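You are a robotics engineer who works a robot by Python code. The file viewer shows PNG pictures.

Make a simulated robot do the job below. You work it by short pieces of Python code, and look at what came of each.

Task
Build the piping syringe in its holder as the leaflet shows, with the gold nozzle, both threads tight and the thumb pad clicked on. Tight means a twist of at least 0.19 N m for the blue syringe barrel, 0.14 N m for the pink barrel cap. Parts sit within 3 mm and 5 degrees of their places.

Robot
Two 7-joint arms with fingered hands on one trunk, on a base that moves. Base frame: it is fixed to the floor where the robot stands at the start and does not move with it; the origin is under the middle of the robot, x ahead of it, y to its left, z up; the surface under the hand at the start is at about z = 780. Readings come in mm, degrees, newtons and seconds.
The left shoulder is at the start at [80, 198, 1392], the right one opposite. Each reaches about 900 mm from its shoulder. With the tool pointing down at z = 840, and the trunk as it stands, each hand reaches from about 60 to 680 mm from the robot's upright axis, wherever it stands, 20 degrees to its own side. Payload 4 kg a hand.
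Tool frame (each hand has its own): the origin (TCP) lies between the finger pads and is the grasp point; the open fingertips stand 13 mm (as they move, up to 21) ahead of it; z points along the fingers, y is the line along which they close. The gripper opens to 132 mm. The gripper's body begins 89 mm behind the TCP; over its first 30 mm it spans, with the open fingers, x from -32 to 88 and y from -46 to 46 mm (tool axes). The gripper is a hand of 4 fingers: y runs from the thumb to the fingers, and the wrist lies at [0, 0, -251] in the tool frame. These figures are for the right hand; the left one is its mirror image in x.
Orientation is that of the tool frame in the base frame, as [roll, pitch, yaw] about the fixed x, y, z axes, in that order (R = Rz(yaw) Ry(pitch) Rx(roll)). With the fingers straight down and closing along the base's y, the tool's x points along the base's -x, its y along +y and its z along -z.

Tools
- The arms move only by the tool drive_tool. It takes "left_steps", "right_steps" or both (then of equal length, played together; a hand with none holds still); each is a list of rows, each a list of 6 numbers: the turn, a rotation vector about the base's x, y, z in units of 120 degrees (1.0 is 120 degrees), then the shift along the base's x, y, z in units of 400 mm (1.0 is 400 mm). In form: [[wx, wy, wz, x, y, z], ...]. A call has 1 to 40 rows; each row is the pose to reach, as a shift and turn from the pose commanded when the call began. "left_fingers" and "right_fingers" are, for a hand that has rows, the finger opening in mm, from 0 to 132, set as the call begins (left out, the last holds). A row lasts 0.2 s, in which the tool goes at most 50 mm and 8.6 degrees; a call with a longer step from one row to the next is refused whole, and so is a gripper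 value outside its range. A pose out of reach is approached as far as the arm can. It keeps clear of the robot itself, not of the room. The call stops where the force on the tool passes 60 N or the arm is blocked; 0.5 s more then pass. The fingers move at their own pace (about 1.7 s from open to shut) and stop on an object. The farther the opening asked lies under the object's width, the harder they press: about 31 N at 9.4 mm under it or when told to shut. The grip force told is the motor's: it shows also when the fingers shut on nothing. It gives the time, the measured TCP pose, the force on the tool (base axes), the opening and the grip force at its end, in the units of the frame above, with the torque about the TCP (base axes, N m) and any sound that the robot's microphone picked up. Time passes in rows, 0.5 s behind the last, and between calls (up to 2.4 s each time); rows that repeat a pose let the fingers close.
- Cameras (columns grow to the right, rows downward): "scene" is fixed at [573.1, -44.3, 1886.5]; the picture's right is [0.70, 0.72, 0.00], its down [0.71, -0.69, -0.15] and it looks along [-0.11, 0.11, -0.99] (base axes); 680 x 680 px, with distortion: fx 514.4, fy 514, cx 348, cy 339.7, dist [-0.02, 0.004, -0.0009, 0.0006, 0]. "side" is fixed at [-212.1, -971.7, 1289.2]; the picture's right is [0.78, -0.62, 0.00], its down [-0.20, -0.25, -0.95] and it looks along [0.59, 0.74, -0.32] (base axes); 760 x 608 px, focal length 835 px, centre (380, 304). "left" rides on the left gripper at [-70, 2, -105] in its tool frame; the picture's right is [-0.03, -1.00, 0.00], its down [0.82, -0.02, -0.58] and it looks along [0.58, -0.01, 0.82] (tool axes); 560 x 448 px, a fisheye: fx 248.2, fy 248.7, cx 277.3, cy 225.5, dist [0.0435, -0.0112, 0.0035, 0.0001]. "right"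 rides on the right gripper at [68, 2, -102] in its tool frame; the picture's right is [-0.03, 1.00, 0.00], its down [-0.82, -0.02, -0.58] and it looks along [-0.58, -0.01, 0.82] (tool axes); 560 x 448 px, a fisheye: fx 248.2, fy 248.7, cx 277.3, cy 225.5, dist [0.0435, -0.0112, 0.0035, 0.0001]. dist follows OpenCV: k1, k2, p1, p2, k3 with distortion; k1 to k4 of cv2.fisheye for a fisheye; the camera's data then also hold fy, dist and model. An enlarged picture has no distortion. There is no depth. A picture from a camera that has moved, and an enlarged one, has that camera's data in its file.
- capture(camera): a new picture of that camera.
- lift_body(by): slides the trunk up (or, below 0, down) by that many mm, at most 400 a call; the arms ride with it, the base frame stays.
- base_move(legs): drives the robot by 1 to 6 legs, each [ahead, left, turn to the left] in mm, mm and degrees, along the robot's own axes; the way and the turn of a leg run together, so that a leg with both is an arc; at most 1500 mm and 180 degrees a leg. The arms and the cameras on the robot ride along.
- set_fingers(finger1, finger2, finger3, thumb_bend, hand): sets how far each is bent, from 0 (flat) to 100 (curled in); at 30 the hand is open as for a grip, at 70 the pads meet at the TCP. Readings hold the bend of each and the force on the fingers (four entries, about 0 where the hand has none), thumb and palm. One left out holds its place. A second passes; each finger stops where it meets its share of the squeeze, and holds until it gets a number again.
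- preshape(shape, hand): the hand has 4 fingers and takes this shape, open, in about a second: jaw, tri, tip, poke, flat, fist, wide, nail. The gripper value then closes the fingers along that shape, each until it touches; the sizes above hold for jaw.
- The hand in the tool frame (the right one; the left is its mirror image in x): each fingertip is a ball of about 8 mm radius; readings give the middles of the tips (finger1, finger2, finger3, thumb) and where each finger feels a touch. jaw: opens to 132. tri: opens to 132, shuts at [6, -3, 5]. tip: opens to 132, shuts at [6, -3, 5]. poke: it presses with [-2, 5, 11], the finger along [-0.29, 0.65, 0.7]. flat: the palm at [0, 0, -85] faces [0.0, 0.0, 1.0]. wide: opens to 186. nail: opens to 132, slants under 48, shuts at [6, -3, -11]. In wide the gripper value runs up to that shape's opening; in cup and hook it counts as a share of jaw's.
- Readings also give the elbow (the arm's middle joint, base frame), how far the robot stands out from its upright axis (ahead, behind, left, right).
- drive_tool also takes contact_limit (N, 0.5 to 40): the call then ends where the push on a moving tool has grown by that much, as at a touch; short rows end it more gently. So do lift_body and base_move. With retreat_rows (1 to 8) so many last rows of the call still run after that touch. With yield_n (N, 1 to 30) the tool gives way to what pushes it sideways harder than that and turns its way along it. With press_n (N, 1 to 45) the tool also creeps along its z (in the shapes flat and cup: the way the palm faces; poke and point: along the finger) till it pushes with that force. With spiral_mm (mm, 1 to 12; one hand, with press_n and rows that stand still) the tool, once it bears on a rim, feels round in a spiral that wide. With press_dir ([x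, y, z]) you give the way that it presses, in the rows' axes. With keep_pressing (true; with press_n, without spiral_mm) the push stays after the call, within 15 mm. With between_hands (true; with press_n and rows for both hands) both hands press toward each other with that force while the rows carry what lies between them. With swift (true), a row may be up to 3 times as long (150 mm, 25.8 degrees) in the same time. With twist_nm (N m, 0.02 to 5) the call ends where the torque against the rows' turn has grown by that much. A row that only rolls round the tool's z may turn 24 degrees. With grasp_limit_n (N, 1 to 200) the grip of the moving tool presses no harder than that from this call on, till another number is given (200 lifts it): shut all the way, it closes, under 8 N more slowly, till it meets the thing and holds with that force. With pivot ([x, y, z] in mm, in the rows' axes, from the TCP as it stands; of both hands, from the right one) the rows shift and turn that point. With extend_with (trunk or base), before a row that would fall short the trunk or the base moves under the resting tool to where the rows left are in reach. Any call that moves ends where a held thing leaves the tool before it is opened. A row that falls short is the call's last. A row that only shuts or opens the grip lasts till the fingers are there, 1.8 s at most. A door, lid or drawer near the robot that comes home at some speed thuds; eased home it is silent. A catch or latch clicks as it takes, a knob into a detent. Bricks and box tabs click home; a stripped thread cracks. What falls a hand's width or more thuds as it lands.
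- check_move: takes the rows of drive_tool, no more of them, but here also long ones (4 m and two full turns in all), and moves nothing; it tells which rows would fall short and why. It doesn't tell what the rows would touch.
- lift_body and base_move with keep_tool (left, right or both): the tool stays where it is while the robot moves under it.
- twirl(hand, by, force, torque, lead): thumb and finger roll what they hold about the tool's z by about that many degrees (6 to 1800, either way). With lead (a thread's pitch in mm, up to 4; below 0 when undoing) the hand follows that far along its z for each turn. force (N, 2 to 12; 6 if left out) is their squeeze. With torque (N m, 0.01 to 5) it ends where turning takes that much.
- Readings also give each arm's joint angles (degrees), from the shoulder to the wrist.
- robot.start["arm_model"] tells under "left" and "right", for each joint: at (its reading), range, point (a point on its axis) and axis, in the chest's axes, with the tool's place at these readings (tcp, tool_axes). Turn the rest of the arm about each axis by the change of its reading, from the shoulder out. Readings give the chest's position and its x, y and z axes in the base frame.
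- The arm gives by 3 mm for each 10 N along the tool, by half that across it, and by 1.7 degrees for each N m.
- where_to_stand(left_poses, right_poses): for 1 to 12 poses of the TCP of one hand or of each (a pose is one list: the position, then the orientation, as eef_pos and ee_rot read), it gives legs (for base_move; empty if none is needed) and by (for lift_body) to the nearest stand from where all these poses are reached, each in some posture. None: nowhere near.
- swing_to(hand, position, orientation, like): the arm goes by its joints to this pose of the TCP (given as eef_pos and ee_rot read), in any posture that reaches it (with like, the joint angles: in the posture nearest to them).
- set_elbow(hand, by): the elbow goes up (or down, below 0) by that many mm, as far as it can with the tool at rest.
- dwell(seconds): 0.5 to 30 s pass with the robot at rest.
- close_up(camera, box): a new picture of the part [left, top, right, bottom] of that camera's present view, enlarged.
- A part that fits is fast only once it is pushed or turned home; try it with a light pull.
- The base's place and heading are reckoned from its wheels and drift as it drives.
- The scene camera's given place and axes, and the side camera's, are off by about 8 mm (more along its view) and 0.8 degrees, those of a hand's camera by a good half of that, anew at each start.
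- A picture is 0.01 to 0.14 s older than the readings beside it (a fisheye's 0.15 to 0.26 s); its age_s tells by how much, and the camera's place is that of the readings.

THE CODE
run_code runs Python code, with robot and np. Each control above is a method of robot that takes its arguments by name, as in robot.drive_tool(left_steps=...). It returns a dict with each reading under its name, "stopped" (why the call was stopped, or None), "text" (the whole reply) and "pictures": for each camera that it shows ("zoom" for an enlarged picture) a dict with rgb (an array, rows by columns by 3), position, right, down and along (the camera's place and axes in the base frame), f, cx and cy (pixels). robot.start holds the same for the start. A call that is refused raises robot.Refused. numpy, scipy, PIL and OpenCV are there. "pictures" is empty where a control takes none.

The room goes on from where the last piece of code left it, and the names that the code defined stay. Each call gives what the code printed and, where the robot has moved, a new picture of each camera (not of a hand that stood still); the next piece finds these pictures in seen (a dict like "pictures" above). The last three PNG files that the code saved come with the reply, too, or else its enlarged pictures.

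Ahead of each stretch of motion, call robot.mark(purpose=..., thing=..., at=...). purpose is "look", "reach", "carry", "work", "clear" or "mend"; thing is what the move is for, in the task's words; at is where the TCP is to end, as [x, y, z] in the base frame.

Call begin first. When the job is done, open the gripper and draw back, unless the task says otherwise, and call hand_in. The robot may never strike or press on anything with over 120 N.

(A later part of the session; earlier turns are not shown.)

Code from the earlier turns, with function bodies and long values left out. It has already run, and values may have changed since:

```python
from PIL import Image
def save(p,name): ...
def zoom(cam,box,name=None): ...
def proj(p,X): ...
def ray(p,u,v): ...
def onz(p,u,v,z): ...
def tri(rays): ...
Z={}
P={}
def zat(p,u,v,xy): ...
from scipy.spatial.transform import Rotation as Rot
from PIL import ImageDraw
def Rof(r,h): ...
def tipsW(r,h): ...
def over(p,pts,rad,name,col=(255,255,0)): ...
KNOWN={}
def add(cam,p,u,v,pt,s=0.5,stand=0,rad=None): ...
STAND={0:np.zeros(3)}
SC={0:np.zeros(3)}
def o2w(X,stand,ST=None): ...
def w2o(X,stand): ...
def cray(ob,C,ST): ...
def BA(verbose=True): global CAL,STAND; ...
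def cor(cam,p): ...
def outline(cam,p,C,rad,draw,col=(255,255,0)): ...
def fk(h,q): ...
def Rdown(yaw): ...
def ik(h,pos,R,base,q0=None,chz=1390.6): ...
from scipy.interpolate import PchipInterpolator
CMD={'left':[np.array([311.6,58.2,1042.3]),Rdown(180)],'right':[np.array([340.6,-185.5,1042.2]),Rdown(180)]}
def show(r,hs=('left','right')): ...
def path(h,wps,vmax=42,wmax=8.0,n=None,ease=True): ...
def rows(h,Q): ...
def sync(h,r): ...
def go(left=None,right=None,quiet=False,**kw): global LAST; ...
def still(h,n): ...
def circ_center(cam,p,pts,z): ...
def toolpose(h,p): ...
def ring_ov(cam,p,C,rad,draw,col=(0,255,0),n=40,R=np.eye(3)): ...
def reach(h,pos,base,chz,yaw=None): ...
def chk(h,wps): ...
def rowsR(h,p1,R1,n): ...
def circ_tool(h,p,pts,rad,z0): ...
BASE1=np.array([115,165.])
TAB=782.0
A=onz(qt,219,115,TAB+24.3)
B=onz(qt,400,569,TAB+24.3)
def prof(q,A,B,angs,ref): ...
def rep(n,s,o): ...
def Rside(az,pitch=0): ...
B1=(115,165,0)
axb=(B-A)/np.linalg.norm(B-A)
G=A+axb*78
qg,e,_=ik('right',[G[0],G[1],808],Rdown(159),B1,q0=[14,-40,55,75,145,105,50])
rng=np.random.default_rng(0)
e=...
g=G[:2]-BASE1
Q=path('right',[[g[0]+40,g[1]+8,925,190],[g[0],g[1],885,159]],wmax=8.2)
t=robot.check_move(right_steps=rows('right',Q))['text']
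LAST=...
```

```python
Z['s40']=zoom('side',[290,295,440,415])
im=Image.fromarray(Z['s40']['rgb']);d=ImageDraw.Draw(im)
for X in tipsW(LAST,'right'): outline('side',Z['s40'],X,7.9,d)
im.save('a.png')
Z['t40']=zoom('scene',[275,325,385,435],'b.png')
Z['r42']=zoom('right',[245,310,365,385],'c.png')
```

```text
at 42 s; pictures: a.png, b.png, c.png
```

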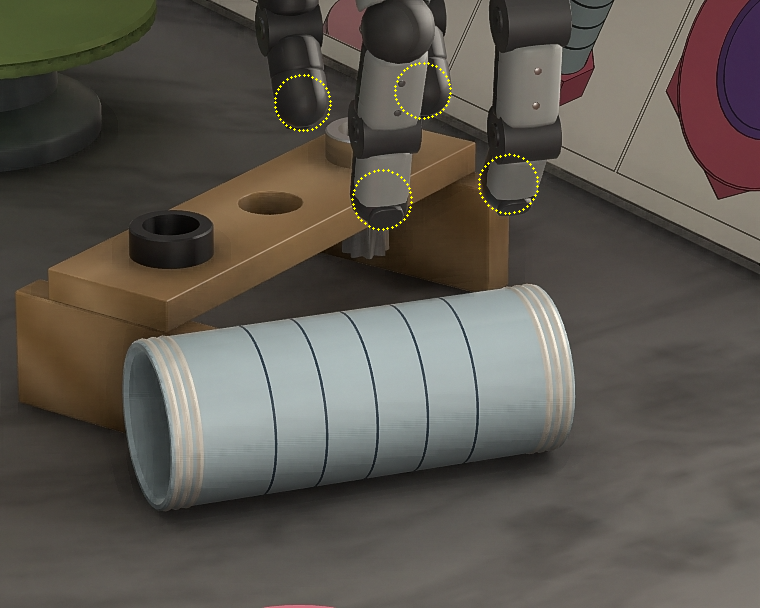

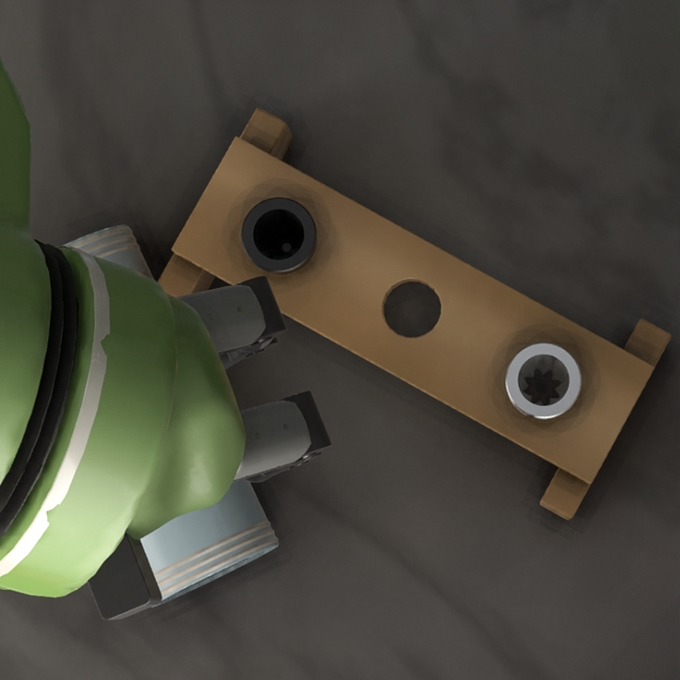

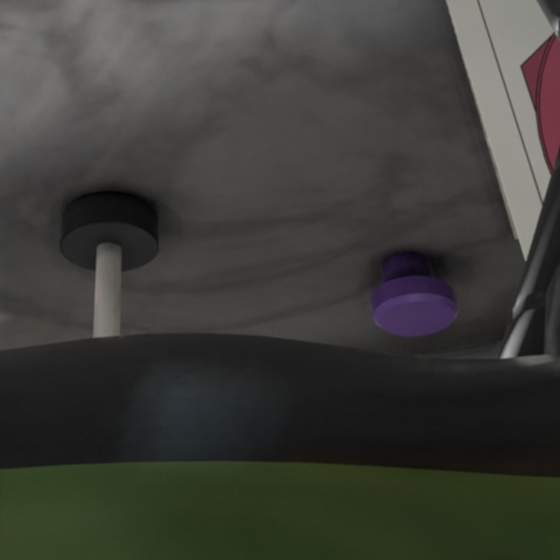

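```python
STAND[1]=np.zeros(3);SC[1]=np.array([110,160,0.])
add('scene',Z['t30'],143,280,'cap2');add('side',Z['s30'],270,453,'cap2');add('right',Z['r41'],320.5,330.5,'cap2',0.8,1)
add('scene',Z['t40'],279,233,'black2');add('side',Z['s40'],171,225,'black2');add('right',Z['r40'],434,239,'black2',0.8,1)
add('scene',Z['t40'],412,308,'rackhole');add('side',Z['s40'],271,203,'rackhole');add('right',Z['r40'],488,359,'rackhole',0.8,1)
add('right',Z['r42'],109,246,'plbase',1.2,1);add('right',Z['r42'],415,313,'pad',1.2,1)
add('left',Z['l40'],321,113,'screw2',0.8,1);add('left',Z['l40'],279,446,'ring',0.8,1)
add('left',Z['l40'],277,441,'noz',0.8,1);add('scene',Z['t20'],351,294,'noz')
TW=np.array(LAST['right_eef_pos'])+np.array([[18,39.9,5],[-18,39.9,5],[-18,-39.9,5],[18,-39.9,5]])@Rof(LAST,'right').T
for i,uv in [(0,(301,99)),(2,(510,183)),(3,(382,197))]:
    KNOWN['u%d'%i]=(TW[i],1,0.8);add('side',Z['s40'],*uv,'u%d'%i,0.6)
BA()
def corw(cam,p,stand):
    q=cor(cam,p)
    if cam in('left','right') and stand:
        Rz=Rot.from_rotvec([0,0,STAND[stand][2]]);q['position']=o2w(q['position'],stand)
        for k in('right','down','along'): q[k]=Rz.apply(q[k])
    return q
p=Z['r40'];t,R=toolpose('right',p);q=cor('right',p)
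# barrel axis from its two silhouette lines
def plane(q,a,b):
    o,d1=ray(q,*a);_,d2=ray(q,*b);n=np.cross(d1,d2);return o,n/np.linalg.norm(n)
def cyl_axis(q,L1,L2,rad):
    o,n1=plane(q,*L1);_,n2=plane(q,*L2)
    m=ray(q,*np.mean(L1+L2,0))[1]
    n1*=np.sign(n1@m);n2*=np.sign(n2@m)
    ax=np.cross(n1,n2);ax/=np.linalg.norm(ax)
    X=o+np.linalg.solve(np.array([n1,n2,ax]),[rad,rad,0]);return X,ax
X,ax=cyl_axis(q,[(102,190),(140,465)],[(257,175),(255,465)],24.0)
print('axis tool',R.T@(X-t),R.T@ax)
e1=onz(q,184,265,TAB+48.3);e2=onz(q,196,441,TAB+48.3);print('line30',R.T@(e1-t),'line90',R.T@(e2-t))
for uv in[(300,202),(400,368),(281,258)]: print(R.T@(onz(q,*uv,826.5 if uv[0]>290 else 818)-t))
print(t,LAST['right_eef_pos'])
```

```text
scene [ 0.03 -0.78 -0.63] [-1.5 -1.2  8.3]
side [-0.37  0.08  0.03] [-1.2 -3.5 -4.1]
left [-0.7  -0.44  0.05] [-2.4  1.7  5.5]
right [ 0.37 -0.14  0.37] [ -0.8  -1.1 -13.9]
stand 1 [-1.6 -1.8] -0.05
bar [ 551.1 -280.   899. ] [0.6 0.5 0.7]
black [442.5 -21.  835.2] [0.5 0.5 0.6]
black2 [441.3 -16.5 835. ] [0.6 0.6 0.7]
cap [ 352.7 -201.9  798.8] [0.6 0.6 0.6]
cap2 [ 349.3 -201.8  798.7] [0.7 0.7 0.7]
gold [490.4  -6.3 834.8] [0.6 0.5 0.7]
lf1 [ 811.   325.5 1044.7] [2.6 3.  3. ]
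lf2 [ 791.   -91.2 1041.8] [2.5 2.3 2.8]
lf3 [639.9 -84.4 781.8] [2.3 2.3 3. ]
lf4 [664.7 336.1 777.7] [2.3 2.9 3.3]
noz [463.8 351.2 855.4] [0.7 0.8 1.1]
pad [ 839.9 -144.1  800.1] [1.  0.8 1.2]
plbase [ 751.9 -247.4  792.2] [1.  0.8 1.1]
pltip [ 751.9 -247.7  934.9] [0.9 0.7 1. ]
rackhole [488.8  -1.2 825.7] [0.6 0.6 0.7]
ring [463.9 351.3 858.2] [0.6 0.6 0.8]
screw [462.3 289.5 786.5] [0.7 0.7 0.9]
screw2 [465.  413.8 786.4] [0.7 0.7 1.3]
silver [538.1   8.3 834.9] [0.6 0.6 0.8]
[('scene', 'tL0', 0.9), ('scene', 'tL1', 1.8), ('left', 'ring', 1.7), ('left', 'screw', 0.9), ('left', 'black', 0.9), ('left', 'screw', 1.3), ('left', 'ring', 1.5), ('right', 'bar', 1.1), ('left', 'ring', 0.9)] cost 32.49389936742868
axis tool [78.39037074  5.10356659 80.79262135] [ 0.99818365 -0.05991739 -0.00626961]
line30 [43.45358329  6.67591756 57.29155926] line90 [-15.60704456  10.3508637   57.30923444]
[58.36369104 39.95273938 60.88507353]
[ 8.0512581  79.12671589 60.68717577]
[42.1115806  37.61356689 69.40988292]
[ 461.15455235 -102.76208433  887.65896808] [461.7, -102.8, 887.2]
at 42 s; pictures: none, as the robot has not moved
```

```python
TAB=780.5
sync('right',LAST);CMD['right'][0]=(t+CMD['right'][0])/2;CMD['right'][1]=Rot.from_matrix([R,Rof(LAST,'right')]).mean().as_matrix()
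c=CMD['right'][0]+R@np.array([-8.2,9.7,0])
robot.mark(purpose='mend',thing='blue syringe barrel',at=[float(c[0]),float(c[1]),807.5])
Q=path('right',[[c[0],c[1],858,162.1],[c[0],c[1],829,162.1]],vmax=18)
r=go(right=Q,right_fingers=55)
Z['r43']=zoom('right',[185,90,385,290],'a.png')
Z['s43']=zoom('side',[290,295,440,415],'b.png')
```

```text
t 43.5 stopped None
right [470.8, -98.4, 828.0] [179.8, 0.1, 161.8] F [-1.0, -0.3, 0.9] M [-0.02, 0.01, 0.02] w 54.8 g 0.0
  tips [[18.2, 36.6, 4.5], [-17.6, 34.9, 4.4], [-17.3, -35.2, 5.0], [18.4, -35.1, 5.0]] ff [0.0, 0.0, 0.0, 0.0, 0.0, 0.0] q [12.5, -31.0, 41.3, 84.4, 141.4, 116.1, 57.1]
  >> right joints allow a turn about the tool's z of: [120.0, -170.0]
  >> stops so far: 1
at 44 s; pictures: scene, right, side, a.png, b.png
```

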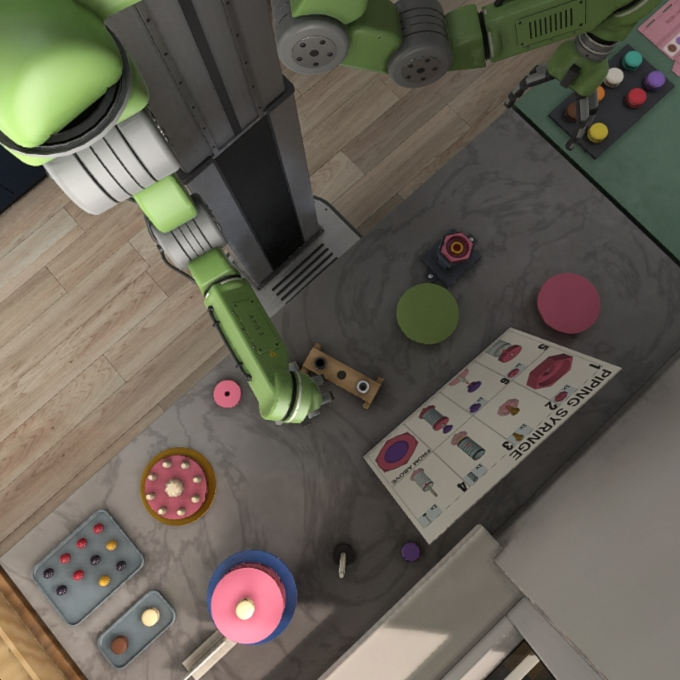

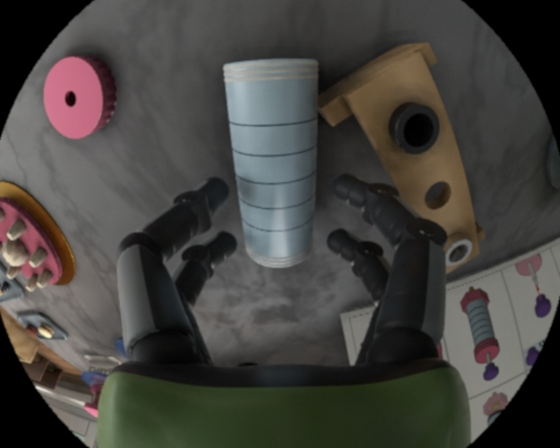

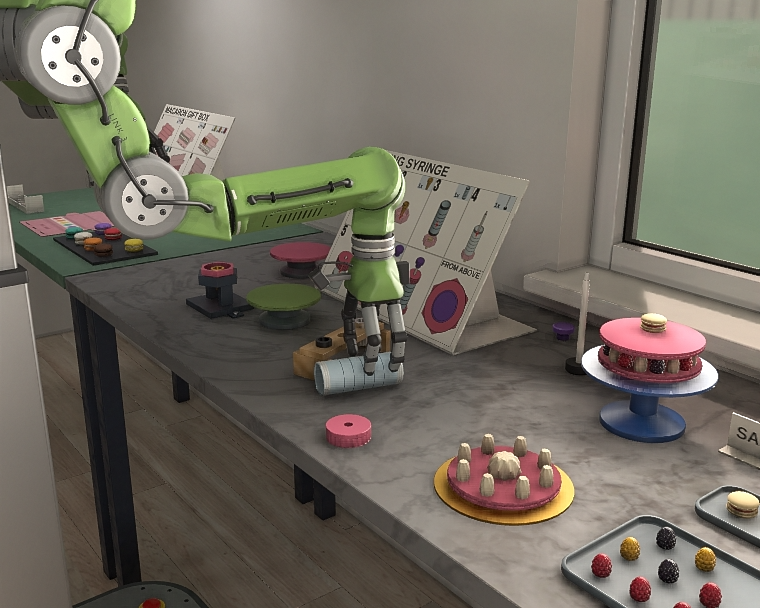

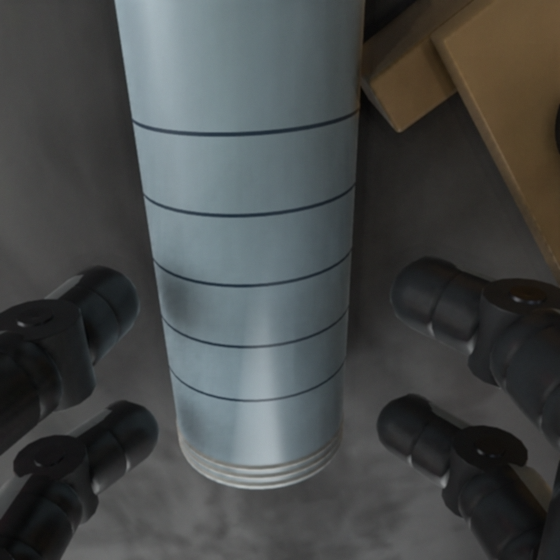

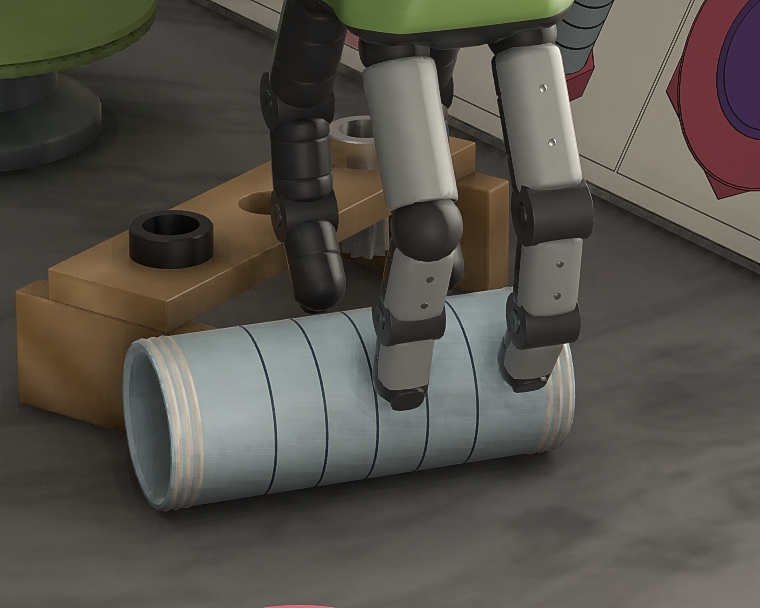

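```python
p=Z['r43'];t,R=toolpose('right',p);q=cor('right',p)
X,ax=cyl_axis(q,[(117,10),(177,425)],[(364,10),(343,425)],24.0)
Xt=R.T@(X-t);at=R.T@ax;print('axis tool',Xt-at*Xt[0]/at[0],at,t)
for uv in[(236,134),(254,401)]: print(R.T@(onz(q,*uv,TAB+48.3)-t))
for uv in[(433,38),(556,268)]: print(R.T@(onz(q,*uv,825.7)-t))
im=Image.fromarray(np.clip(p['rgb']*1.6,0,255).astype(np.uint8));d=ImageDraw.Draw(im)
for X in t+np.array([[18,35.5,5],[-18,35.5,5],[-18,-35.5,5],[18,-35.5,5]])@R.T: outline('right',p,X,7.9,d)
im.save('a.png')
```

```text
axis tool [ 0.         -0.89940257 25.63624148] [ 0.99982207 -0.0084967   0.01684146] [471.32128011 -98.52041319 827.56173434]
[53.31411348 -2.64249786 -1.29914654]
[-4.85485909 -1.48668152 -1.23801514]
[66.55264258 30.70514594  1.88982141]
[24.52738997 61.6147759   2.02602943]
at 44 s; pictures: a.png
```

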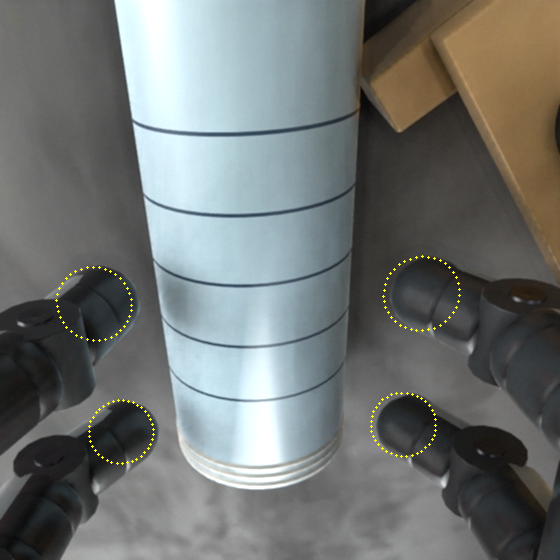

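```python
im=Image.fromarray(Z['s43']['rgb']);d=ImageDraw.Draw(im)
for X in tipsW(LAST,'right'): outline('side',Z['s43'],o2w(X,1),7.9,d)
qs=cor('side',Z['s43'])
Xs,axs=cyl_axis(qs,[(210,331),(500,290)],[(215,503),(520,455)],24.0)
Xw=o2w(t+R@np.array([0,-1.3,23]),1);print(Xw)
o_,d_=Xs,axs;print('side axis',Xs+axs*((Xw-Xs)@axs),axs)
o,n1=plane(qs,(210,417),(510,372.5));print('z from mid plane',Xw[2]-((Xw-o)@n1)/n1[2])
im.save('a.png')
```

```text
[ 469.10921823 -101.75660291  804.55787473]
side axis [471.37914775 -93.58626134 801.37358583] [ 0.96135843 -0.27462083 -0.01932302]
z from mid plane 805.325769112622
at 44 s; pictures: a.png
```

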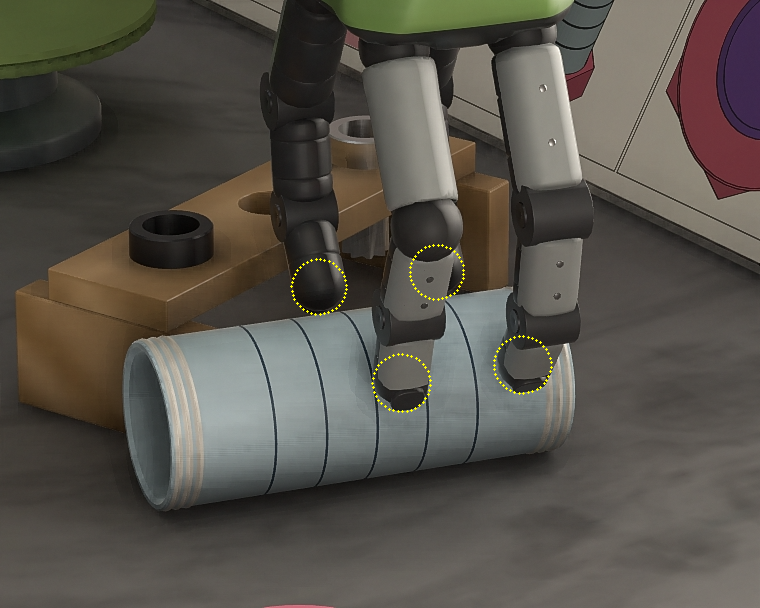

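```python
c=CMD['right'][0]+R@np.array([0,-1.6,0]);z0=c[2]
Q=np.array([[c[0],c[1],z0-dz,162.3] for dz in(4,9,14,18,21)])
r=go(right=Q,contact_limit=6)
if not r['stopped']:
    r=go(right=still('right',5),right_fingers=38)
    Z['r44']=zoom('right',[185,90,385,290],'a.png')
    Z['s44']=zoom('side',[290,305,440,425],'b.png')
```

```text
t 45.0 stopped None
right [471.0, -99.6, 808.9] [179.9, 0.1, 162.3] F [-0.4, -0.2, 0.7] M [0.0, 0.01, 0.01] w 54.8 g 0.0
  tips [[18.2, 36.6, 4.5], [-17.6, 34.9, 4.4], [-17.3, -35.2, 5.0], [18.4, -35.1, 5.0]] ff [0.0, 0.0, 0.1, 0.0, 0.0, 0.0] q [12.8, -29.2, 38.4, 82.5, 143.7, 111.7, 58.6]
  >> right joints allow a turn about the tool's z of: [110.0, -230.0]
  >> stops so far: 1
t 47.0 stopped None
right [470.6, -100.1, 806.9] [179.9, 0.1, 162.3] F [-0.2, -1.0, -0.1] M [0.01, -0.02, 0.02] w 43.5 g 17.8
  tips [[18.1, 28.0, 4.9], [-17.5, 29.1, 4.3], [-17.7, -28.3, 4.5], [18.0, -28.6, 5.5]] ff [16.3, 16.0, 16.2, 0.0, 16.3, 0.0] q [12.8, -29.2, 38.3, 82.5, 143.8, 111.6, 58.6]
  >> left_mean force: [-0.15, 0.02, 0.09]
  >> right_mean force: [-0.29, -0.16, -0.13]
  >> right_touch: [[18.4, 24.1, 5.6], [-18.2, 24.1, 5.1], [-17.8, -23.7, 3.5], [18.2, -24.3, 4.2]]
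  >> right joints allow a turn about the tool's z of: [110.0, -230.0]
  >> stops so far: 1
at 47 s; pictures: scene, right, side, a.png, b.png
```

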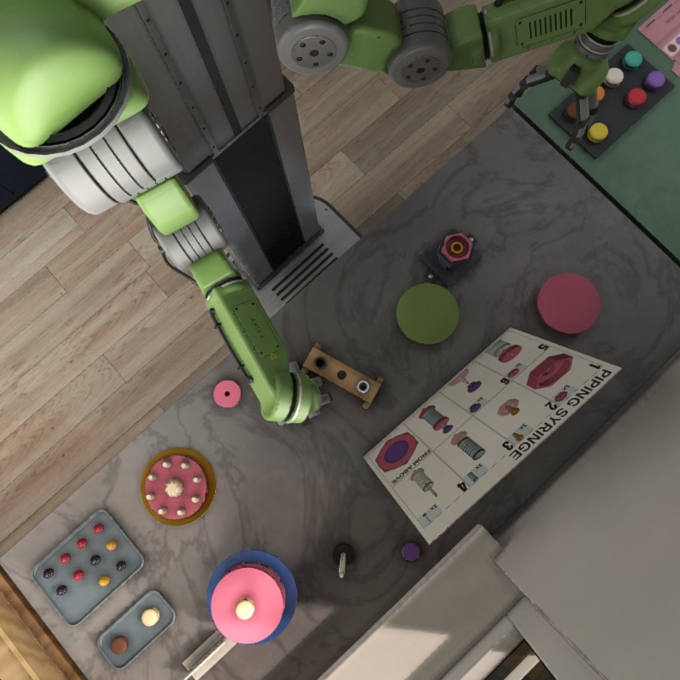

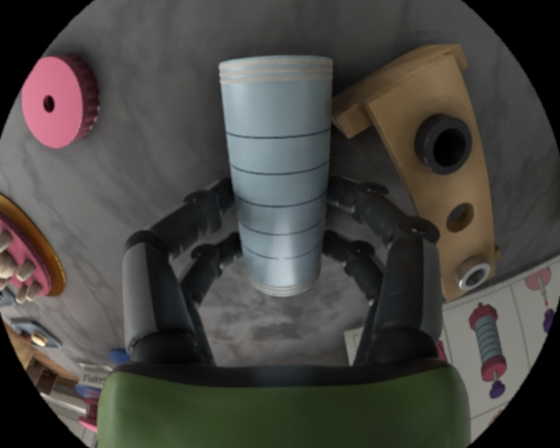

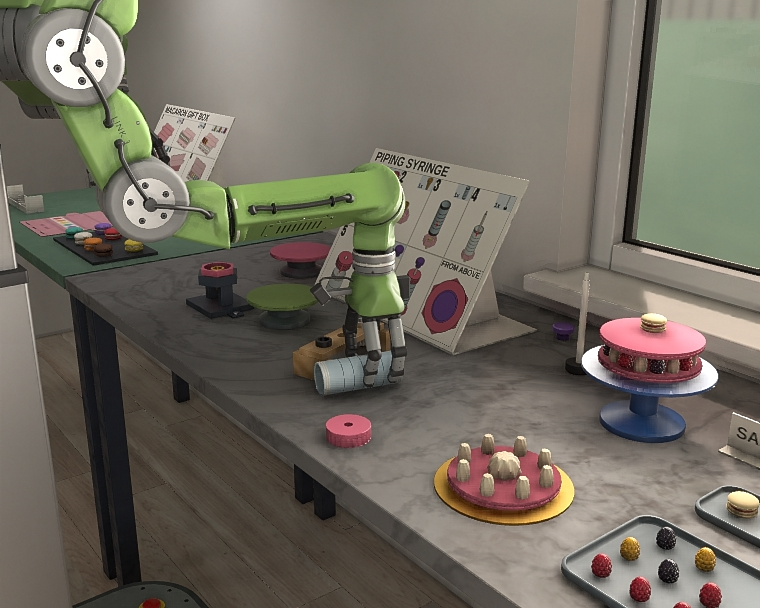

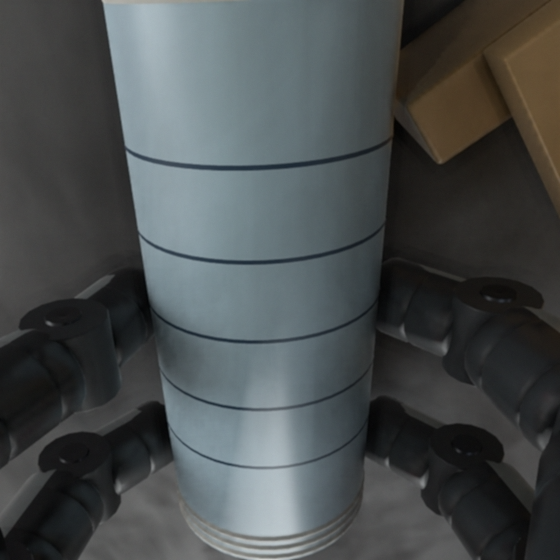

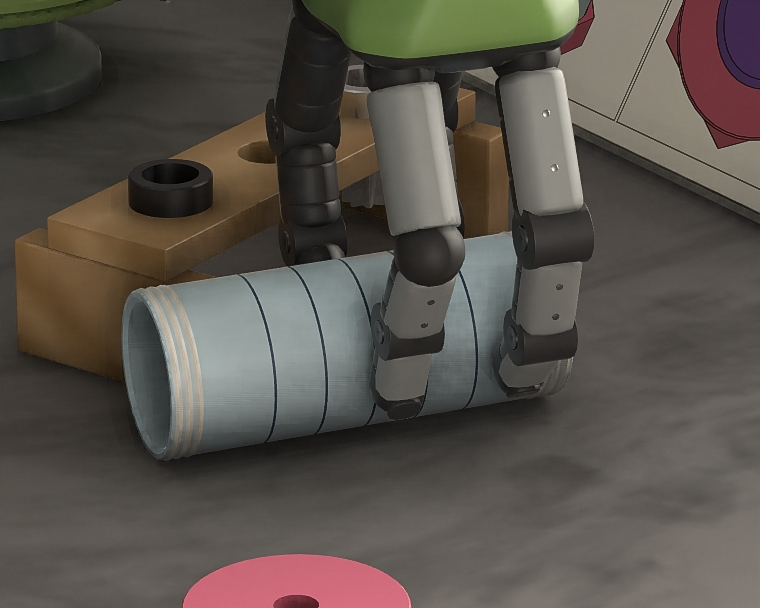

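```python
robot.mark(purpose='mend',thing='blue syringe barrel',at=[464,351,896])
c=CMD['right'][0];away=Rdown(162.3)@np.array([0,-1,0])
Q=np.array([np.r_[c+[0,0,dz]+away*a,162.3] for dz,a in((2,.5),(7,1.5),(14,3),(22,4),(28,4),(30,4))])
r=go(right=Q)
Z['r45']=zoom('right',[185,90,385,290])
Image.fromarray(np.concatenate([Z['r44']['rgb'],Z['r45']['rgb']],1)).save('a.png')
```

```text
t 48.7 stopped None
right [470.5, -102.9, 838.0] [179.9, 0.1, 162.2] F [0.3, 0.0, -0.5] M [-0.03, 0.0, -0.05] w 43.5 g 18.6
  tips [[17.9, 29.0, 4.5], [-17.5, 29.1, 4.3], [-17.7, -28.3, 4.5], [18.0, -28.6, 5.5]] ff [16.0, 16.0, 16.2, 0.0, 16.1, 0.0] q [13.5, -31.9, 42.7, 85.5, 140.2, 118.4, 54.4]
  >> right_touch: [[18.1, 24.9, 5.4], [-17.6, 24.6, 5.3], [-17.9, -23.1, 4.2], [18.4, -23.5, 4.0]]
  >> right joints allow a turn about the tool's z of: [120.0, -150.0]
  >> stops so far: 1
at 49 s; pictures: scene, right, side, a.png
```

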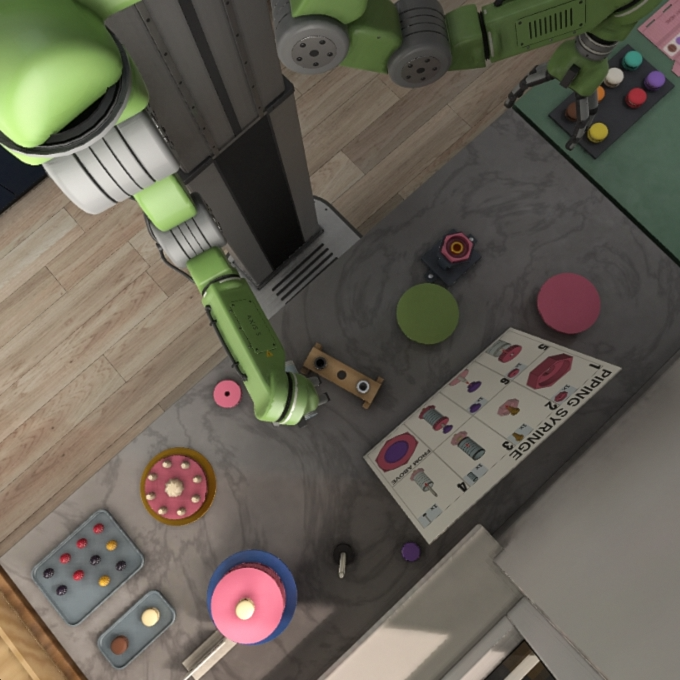

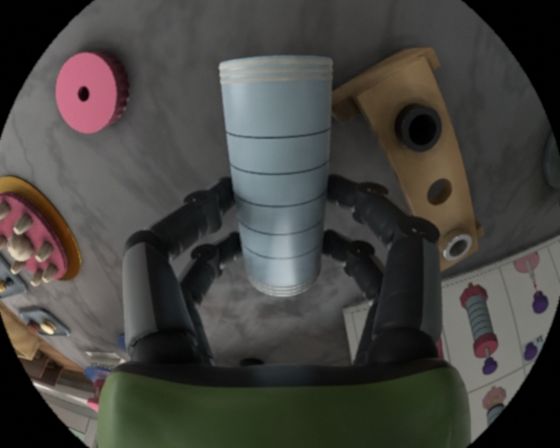

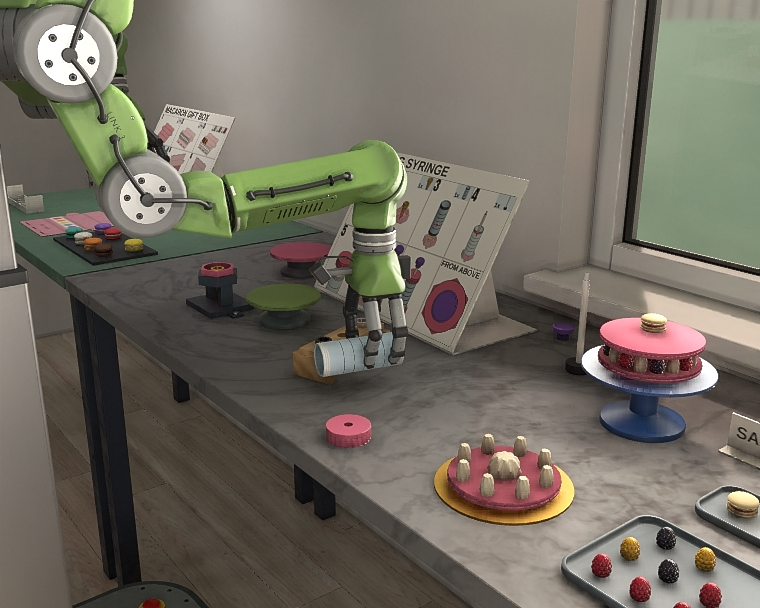

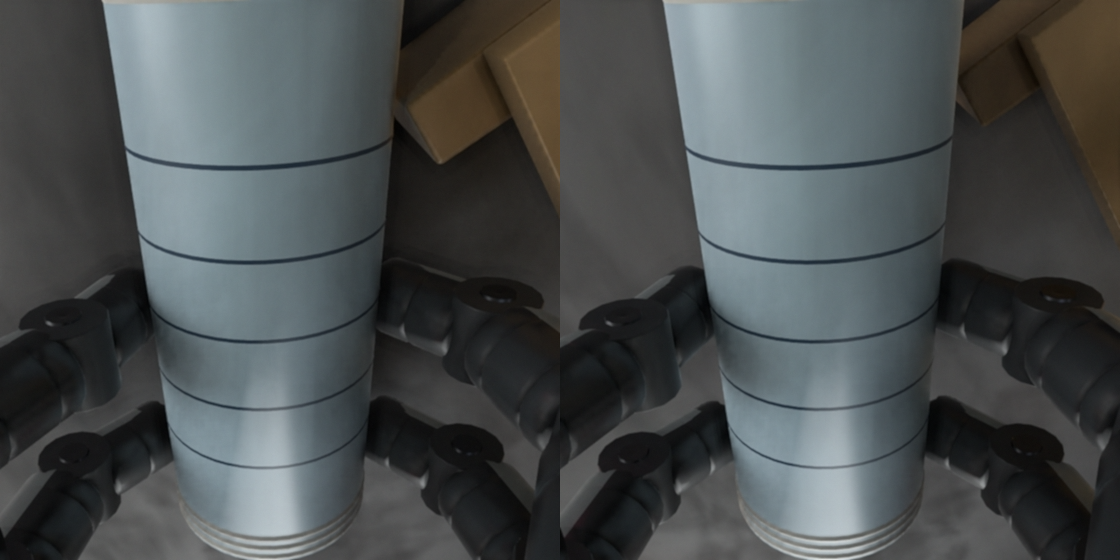

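```python
def mkrows(h,Ps,Rs):
    p0,R0=CMD[h]
    rv=[Rot.from_matrix(R@R0.T).as_rotvec() for R in Rs]
    for i in range(1,len(rv)):
        n=np.linalg.norm(rv[i])
        if n>1e-6:
            alt=rv[i]*(1-2*np.pi/n)
            if np.linalg.norm(alt-rv[i-1])<np.linalg.norm(rv[i]-rv[i-1]): rv[i]=alt
    return [[float(x) for x in np.r_[np.degrees(v)/120,(np.array(p)-p0)/400]] for p,v in zip(Ps,rv)]
def resample(h,Ps,Rs,vmax=40,wmax=7.5):
    Ps=np.array(Ps);Rr=Rot.from_matrix(np.array(Rs))
    from scipy.spatial.transform import Slerp
    c=np.r_[0,np.cumsum(np.maximum(np.linalg.norm(np.diff(Ps,axis=0),axis=1)/vmax,np.degrees((Rr[1:]*Rr[:-1].inv()).magnitude())/wmax)+1e-9)]
    N=int(np.ceil(c[-1]+1.6));w=np.ones(N);w[0]=.5;w[-1]=.25;w[-2]=.65
    u=np.minimum(np.cumsum(w)/w.sum()*c[-1],c[-1])
    return np.array([np.interp(u,c,Ps[:,k]) for k in range(3)]).T,Slerp(c,Rr)(u).as_matrix()
def goR(h,Ps,Rs,quiet=False,**kw):
    global LAST
    r=robot.drive_tool(**{h+'_steps':mkrows(h,Ps,Rs)},**kw);LAST=r
    CMD[h]=[np.array(Ps[-1],float),np.array(Rs[-1])]
    if r['stopped']: CMD[h]=[np.array(r[h+'_eef_pos']),Rof(r,h)]
    if not quiet: show(r,[h])
    return r
def trace(h,Ps,Rs,q):
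    b=LAST['robot x, y, heading'];chz=LAST['chest position'][2]
    for p,R in zip(Ps,Rs):
        q,e,pts=ik(h,p,R,b,q0=q,chz=chz);print(p.round(0),'z',R[:,2].round(2),'q',q.round(0),round(e,1),'wrist',pts[5].round(0),'elb',pts[3].round(0))
B1=tuple(LAST['robot x, y, heading']);CHZ=LAST['chest position'][2]
RING=w2o(P['ring'],1);print(RING)
R1=Rside(20);p1=RING-R1[:,2]*3+[0,0,49]
qa=np.array(LAST['right_joint angles'])
qb,e,_=ik('right',p1,R1,B1,q0=[-83,-8,18,52,55,80,8],chz=CHZ);print(qb,e)
s=np.linspace(0,1,101)
Rb=Rot.from_euler('z',B1[2],degrees=True).as_matrix()
Rj=[Rb@fk('right',qa+(qb-qa)*np.clip((a-0.05)/0.9,0,1))[1] for a in s]
d0=Rot.from_matrix(CMD['right'][1]@Rj[0].T).as_rotvec();d1=Rot.from_matrix(R1@Rj[-1].T).as_rotvec()
Rs=[Rot.from_rotvec(d0*(1-a)+d1*a).as_matrix()@R for a,R in zip(s,Rj)]
p0=CMD['right'][0]
f=PchipInterpolator([0,.1,.25,.55,.85,1],[p0,p0+[4,4,45],[500,-40,925],[520,160,945],[478,330,935],p1],axis=0)
Ps,Rs=resample('right',f(s),Rs,wmax=7)
trace('right',Ps,Rs,qa)
print(robot.check_move(right_steps=mkrows('right',Ps,Rs))['text'])
```

```text
[465.38311217 353.36176114 858.17970077]
[-83.12845258  -8.23091008  19.60346018  53.32906653  55.88247713  78.11034358   5.75999818] 0.00021517111498922404
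[ 472. -101.  858.] z [ 0.  0. -1.] q [ 13. -33.  46.  86. 137. 123.  52.] 0.0 wrist [ 472. -101. 1109.] elb [ 172.  -32. 1097.]
[474. -99. 875.] z [-0.01 -0.06 -1.  ] q [ 10. -34.  50.  86. 132. 126.  48.] 0.0 wrist [ 477.  -85. 1126.] elb [ 175.  -34. 1102.]
[476. -97. 887.] z [-0.02 -0.12 -0.99] q [  6. -36.  53.  85. 127. 129.  43.] 0.0 wrist [ 481.  -66. 1136.] elb [ 177.  -35. 1107.]
[480. -89. 898.] z [-0.02 -0.19 -0.98] q [  1. -36.  55.  84. 122. 130.  40.] 0.0 wrist [ 485.  -42. 1145.] elb [ 180.  -36. 1111.]
[487. -77. 908.] z [-0.01 -0.25 -0.97] q [ -4. -37.  58.  82. 117. 132.  37.] 0.0 wrist [ 489.  -14. 1151.] elb [ 185.  -37. 1116.]
[493. -62. 917.] z [ 0.01 -0.31 -0.95] q [-10. -37.  60.  80. 112. 134.  35.] 0.0 wrist [ 492.   16. 1156.] elb [ 191.  -37. 1119.]
[498. -47. 923.] z [ 0.03 -0.37 -0.93] q [-15. -36.  62.  77. 107. 135.  33.] 0.0 wrist [ 491.   46. 1157.] elb [ 197.  -35. 1123.]
[502. -32. 927.] z [ 0.06 -0.42 -0.9 ] q [-20. -36.  63.  75. 104. 135.  31.] 0.0 wrist [ 486.   75. 1154.] elb [ 200.  -33. 1125.]
[505. -15. 930.] z [ 0.1  -0.47 -0.88] q [-26. -35.  64.  73. 100. 136.  29.] 0.0 wrist [ 480.  104. 1150.] elb [ 204.  -30. 1127.]
[508.   4. 933.] z [ 0.14 -0.51 -0.85] q [-31. -34.  65.  70.  97. 136.  27.] 0.0 wrist [ 472.  133. 1146.] elb [ 209.  -26. 1128.]
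[510.  24. 936.] z [ 0.19 -0.55 -0.81] q [-36. -33.  65.  66.  93. 136.  25.] 0.0 wrist [ 462.  163. 1140.] elb [ 215.  -19. 1130.]
[513.  45. 938.] z [ 0.24 -0.58 -0.78] q [-41. -31.  65.  63.  90. 136.  23.] 0.0 wrist [ 451.  191. 1134.] elb [ 220.  -11. 1132.]
[515.  67. 940.] z [ 0.3  -0.6  -0.74] q [-45. -29.  65.  59.  87. 136.  22.] 0.0 wrist [ 439.  218. 1127.] elb [ 225.   -2. 1133.]
[517.  88. 942.] z [ 0.36 -0.61 -0.7 ] q [-50. -26.  64.  56.  85. 135.  20.] 0.0 wrist [ 426.  243. 1119.] elb [ 228.    8. 1134.]
[518. 110. 943.] z [ 0.42 -0.62 -0.66] q [-54. -24.  63.  53.  83. 134.  18.] 0.0 wrist [ 411.  265. 1110.] elb [ 231.   18. 1134.]
[519. 130. 944.] z [ 0.49 -0.61 -0.62] q [-57. -21.  62.  50.  81. 133.  17.] 0.0 wrist [ 397.  285. 1100.] elb [ 232.   27. 1134.]
[520. 149. 945.] z [ 0.55 -0.6  -0.58] q [-60. -19.  61.  47.  79. 131.  15.] 0.0 wrist [ 381.  301. 1090.] elb [ 232.   36. 1133.]
[520. 167. 945.] z [ 0.61 -0.58 -0.53] q [-63. -17.  59.  45.  78. 128.  14.] 0.0 wrist [ 365.  314. 1079.] elb [ 231.   43. 1133.]
[518. 186. 945.] z [ 0.67 -0.55 -0.49] q [-66. -16.  58.  43.  77. 126.  13.] 0.0 wrist [ 349.  325. 1068.] elb [ 229.   49. 1132.]
[516. 206. 944.] z [ 0.73 -0.51 -0.45] q [-69. -14.  56.  41.  75. 124.  12.] 0.0 wrist [ 331.  335. 1056.] elb [ 226.   56. 1130.]
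[512. 225. 944.] z [ 0.79 -0.47 -0.4 ] q [-72. -12.  54.  39.  74. 121.  11.] 0.0 wrist [ 314.  343. 1045.] elb [ 223.   62. 1129.]
[507. 245. 943.] z [ 0.84 -0.42 -0.36] q [-74. -11.  53.  37.  73. 118.  10.] 0.0 wrist [ 297.  349. 1033.] elb [ 220.   67. 1128.]
[502. 263. 942.] z [ 0.88 -0.35 -0.31] q [-77. -10.  51.  35.  72. 115.   9.] 0.0 wrist [ 281.  352. 1021.] elb [ 216.   71. 1126.]
[497. 281. 941.] z [ 0.92 -0.29 -0.27] q [-79.  -9.  50.  34.  70. 112.   8.] 0.0 wrist [ 266.  353. 1009.] elb [ 212.   73. 1124.]
[492. 297. 940.] z [ 0.95 -0.21 -0.23] q [-81.  -8.  48.  33.  69. 109.   8.] 0.0 wrist [253. 351. 998.] elb [ 209.   73. 1122.]
[487. 310. 938.] z [ 0.97 -0.14 -0.19] q [-82.  -9.  47.  32.  67. 105.   7.] 0.0 wrist [242. 345. 986.] elb [ 206.   70. 1119.]
[482. 321. 937.] z [ 0.99 -0.06 -0.15] q [-83. -10.  47.  32.  66. 101.   7.] 0.0 wrist [234. 335. 975.] elb [ 203.   64. 1116.]
[478. 330. 935.] z [ 0.99  0.03 -0.12] q [-84. -12.  47.  33.  64.  96.   6.] 0.0 wrist [229. 322. 964.] elb [ 201.   55. 1113.]
[475. 336. 932.] z [ 0.99  0.12 -0.08] q [-84. -14.  47.  33.  62.  92.   7.] 0.0 wrist [226. 307. 953.] elb [ 199.   44. 1109.]
[472. 342. 928.] z [ 0.98  0.2  -0.05] q [-84. -16.  46.  34.  59.  86.   8.] 0.0 wrist [226. 290. 940.] elb [ 199.   33. 1106.]
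[469. 347. 922.] z [ 0.96  0.29 -0.02] q [-83. -18.  46.  34.  56.  81.   9.] 0.0 wrist [229. 273. 927.] elb [ 198.   23. 1102.]
[466. 350. 916.] z [ 0.94  0.34 -0.  ] q [-82. -18.  44.  33.  53.  79.  11.] 0.0 wrist [230. 264. 916.] elb [ 199.   20. 1100.]
[463. 352. 907.] z [ 0.94  0.34 -0.  ] q [-83. -15.  42.  31.  53.  80.  12.] 0.0 wrist [226. 266. 907.] elb [ 199.   27. 1098.]
every row is in reach
right fingertips at the last pose, as now bent (base frame): [[476.0, 326.0, 924.0], [475.0, 325.0, 888.0], [456.0, 379.0, 889.0], [457.0, 379.0, 925.0]]
at 49 s; pictures: scene, side
```

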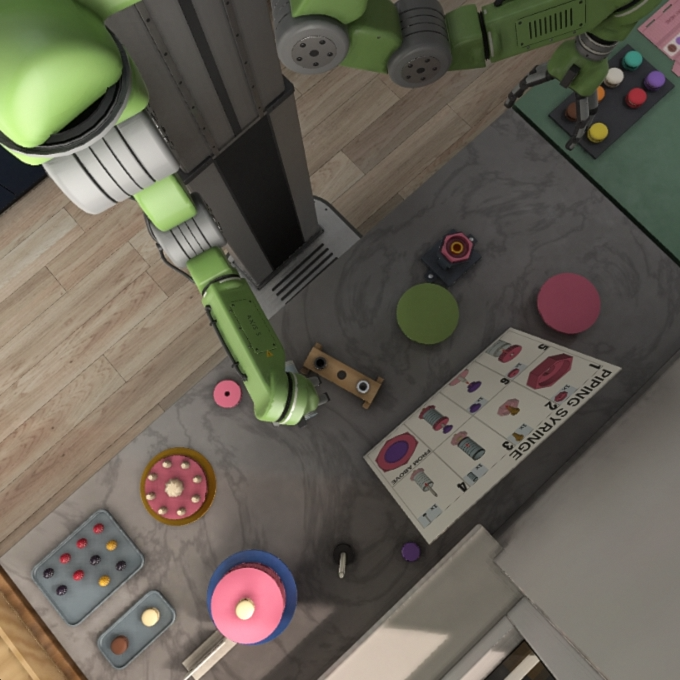

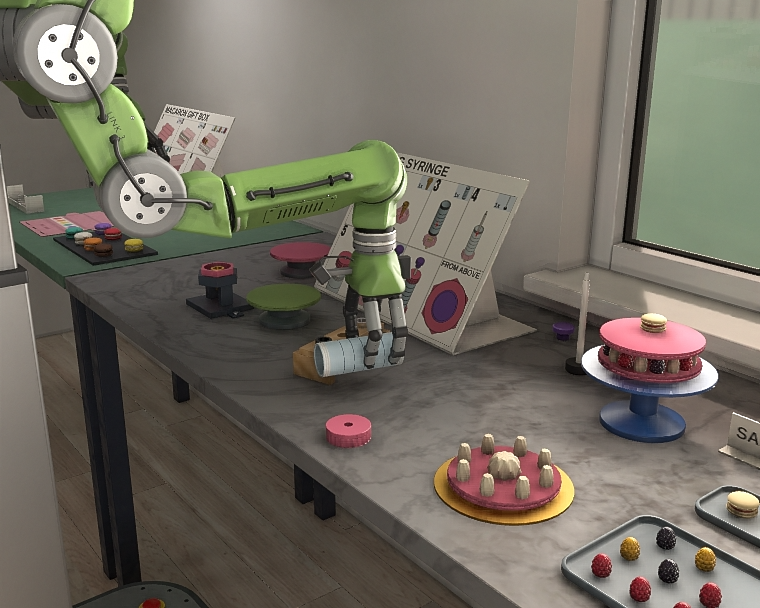

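```python
u=np.clip((s-0.04)/0.90,0,1)
Rj=[Rb@fk('right',qa+(qb-qa)*a)[1] for a in u]
Pj=np.array([Rb@fk('right',qa+(qb-qa)*a)[0]+[B1[0]+1.4,B1[1],CHZ] for a in u])
Pj+=np.outer(1-s,p0-Pj[0])+np.outer(s,p1-Pj[-1])
Pj[:,2]=PchipInterpolator([0,.1,.25,.55,.88,1],[p0[2],p0[2]+45,915,930,926,p1[2]])(s)
Rs=[Rot.from_rotvec(d0*(1-a)+d1*a).as_matrix()@R for a,R in zip(s,Rj)]
Ps,Rs=resample('right',Pj,Rs,wmax=7)
trace('right',Ps[::3],Rs[::3],qa)
ends=np.array([[p+R@[83,0,3],p+R@[-37,0,3]] for p,R in zip(Ps,Rs)]);print(ends[::3].round(0).reshape(-1,6))
t=robot.check_move(right_steps=mkrows('right',Ps,Rs))['text'];print(len(Ps),t[:100])
PL=(Ps,Rs)
```

```text
[ 471. -102.  858.] z [ 0.  0. -1.] q [ 13. -33.  46.  86. 138. 123.  52.] 0.0 wrist [ 471. -102. 1109.] elb [ 172.  -32. 1097.]
[ 479. -100.  893.] z [-0.02 -0.19 -0.98] q [  3. -36.  55.  84. 123. 128.  39.] 0.0 wrist [ 484.  -52. 1140.] elb [ 178.  -36. 1111.]
[495. -95. 913.] z [ 0.03 -0.37 -0.93] q [ -7. -38.  59.  81. 112. 127.  30.] 0.0 wrist [ 487.   -1. 1146.] elb [ 183.  -38. 1117.]
[516. -80. 921.] z [ 0.15 -0.52 -0.84] q [-16. -37.  59.  78. 105. 122.  24.] 0.0 wrist [ 480.   50. 1133.] elb [ 186.  -38. 1118.]
[541. -54. 926.] z [ 0.3  -0.6  -0.74] q [-26. -36.  58.  74.  99. 115.  19.] 0.0 wrist [ 464.   97. 1112.] elb [ 188.  -38. 1115.]
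[563. -13. 929.] z [ 0.49 -0.61 -0.62] q [-35. -34.  55.  71.  94. 108.  16.] 0.0 wrist [ 440.  141. 1085.] elb [ 191.  -37. 1111.]
[579.  41. 930.] z [ 0.68 -0.55 -0.49] q [-45. -32.  52.  66.  88. 100.  14.] 0.0 wrist [ 409.  180. 1053.] elb [ 194.  -33. 1106.]
[582. 108. 930.] z [ 0.84 -0.41 -0.36] q [-54. -29.  49.  61.  82.  93.  12.] 0.0 wrist [ 372.  212. 1019.] elb [ 198.  -27. 1101.]
[568. 184. 929.] z [ 0.95 -0.22 -0.23] q [-63. -25.  45.  56.  74.  87.  11.] 0.0 wrist [330. 238. 987.] elb [ 200.  -18. 1096.]
[533. 263. 927.] z [ 0.99  0.03 -0.12] q [-72. -21.  41.  51.  66.  83.   9.] 0.0 wrist [284. 256. 956.] elb [ 201.   -7. 1091.]
[477. 338. 922.] z [ 0.96  0.29 -0.02] q [-81. -17.  36.  45.  57.  79.   7.] 0.0 wrist [236. 265. 926.] elb [ 198.    7. 1087.]
[[ 392.  -77.  855.  506. -113.  855.]
 [ 396. -100.  892.  516. -101.  889.]
 [ 415. -119.  917.  530.  -85.  907.]
 [ 448. -126.  933.  547.  -62.  911.]
 [ 489. -114.  950.  565.  -29.  912.]
 [ 531.  -81.  966.  580.   14.  910.]
 [ 566.  -24.  980.  588.   68.  906.]
 [ 585.   53.  992.  585.  131.  900.]
 [ 580.  145. 1001.  567.  200.  895.]
 [ 546.  243. 1007.  532.  272.  891.]
 [ 482.  336. 1005.  478.  341.  885.]]
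33 every row is in reach
right fingertips at the last pose, as now bent (base frame): [[476.0, 326.0, 9
at 49 s; pictures: scene, side
```

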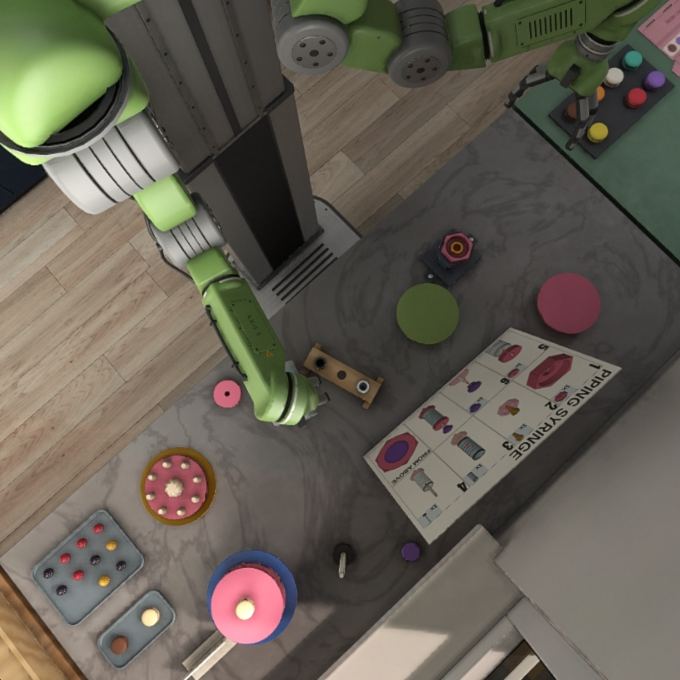

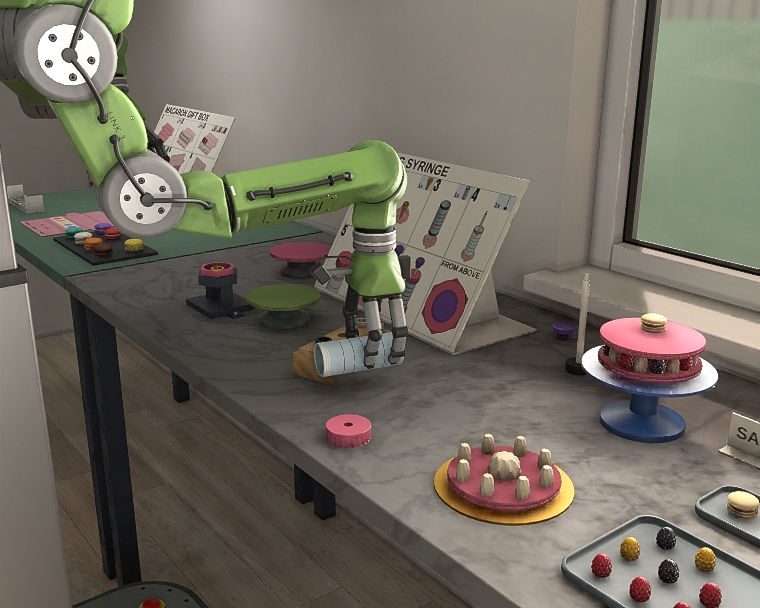

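```python
robot.mark(purpose='carry',thing='blue syringe barrel',at=[float(x) for x in p1-[0,0,18]])
r=goR('right',*PL)
Z['s50']=zoom('side',[150,195,290,307],'a.png')
Z['l50']=zoom('left',[235,215,345,325],'b.png')
Z['r50']=zoom('right',[195,195,365,365],'c.png')
```

```text
t 55.7 stopped None
right [463.1, 351.6, 906.4] [176.0, -89.7, 23.9] F [-0.2, 0.2, -0.9] M [0.02, 0.0, -0.02] w 43.5 g 17.9
  tips [[17.9, 29.0, 4.5], [-17.5, 29.1, 4.3], [-17.7, -28.3, 4.5], [18.0, -28.6, 5.5]] ff [15.6, 15.4, 15.4, 0.0, 15.5, 0.1] q [-83.2, -12.0, 30.7, 43.0, 54.4, 78.9, 8.7]
  >> right_touch: [[17.6, 24.3, 5.2], [-17.6, 23.7, 5.2], [-18.1, -23.1, 4.5], [18.1, -24.2, 4.2]]
  >> right joints allow a turn about the tool's z of: [170.0, -190.0]
  >> stops so far: 1
at 56 s; pictures: scene, right, side, a.png, b.png, c.png
```

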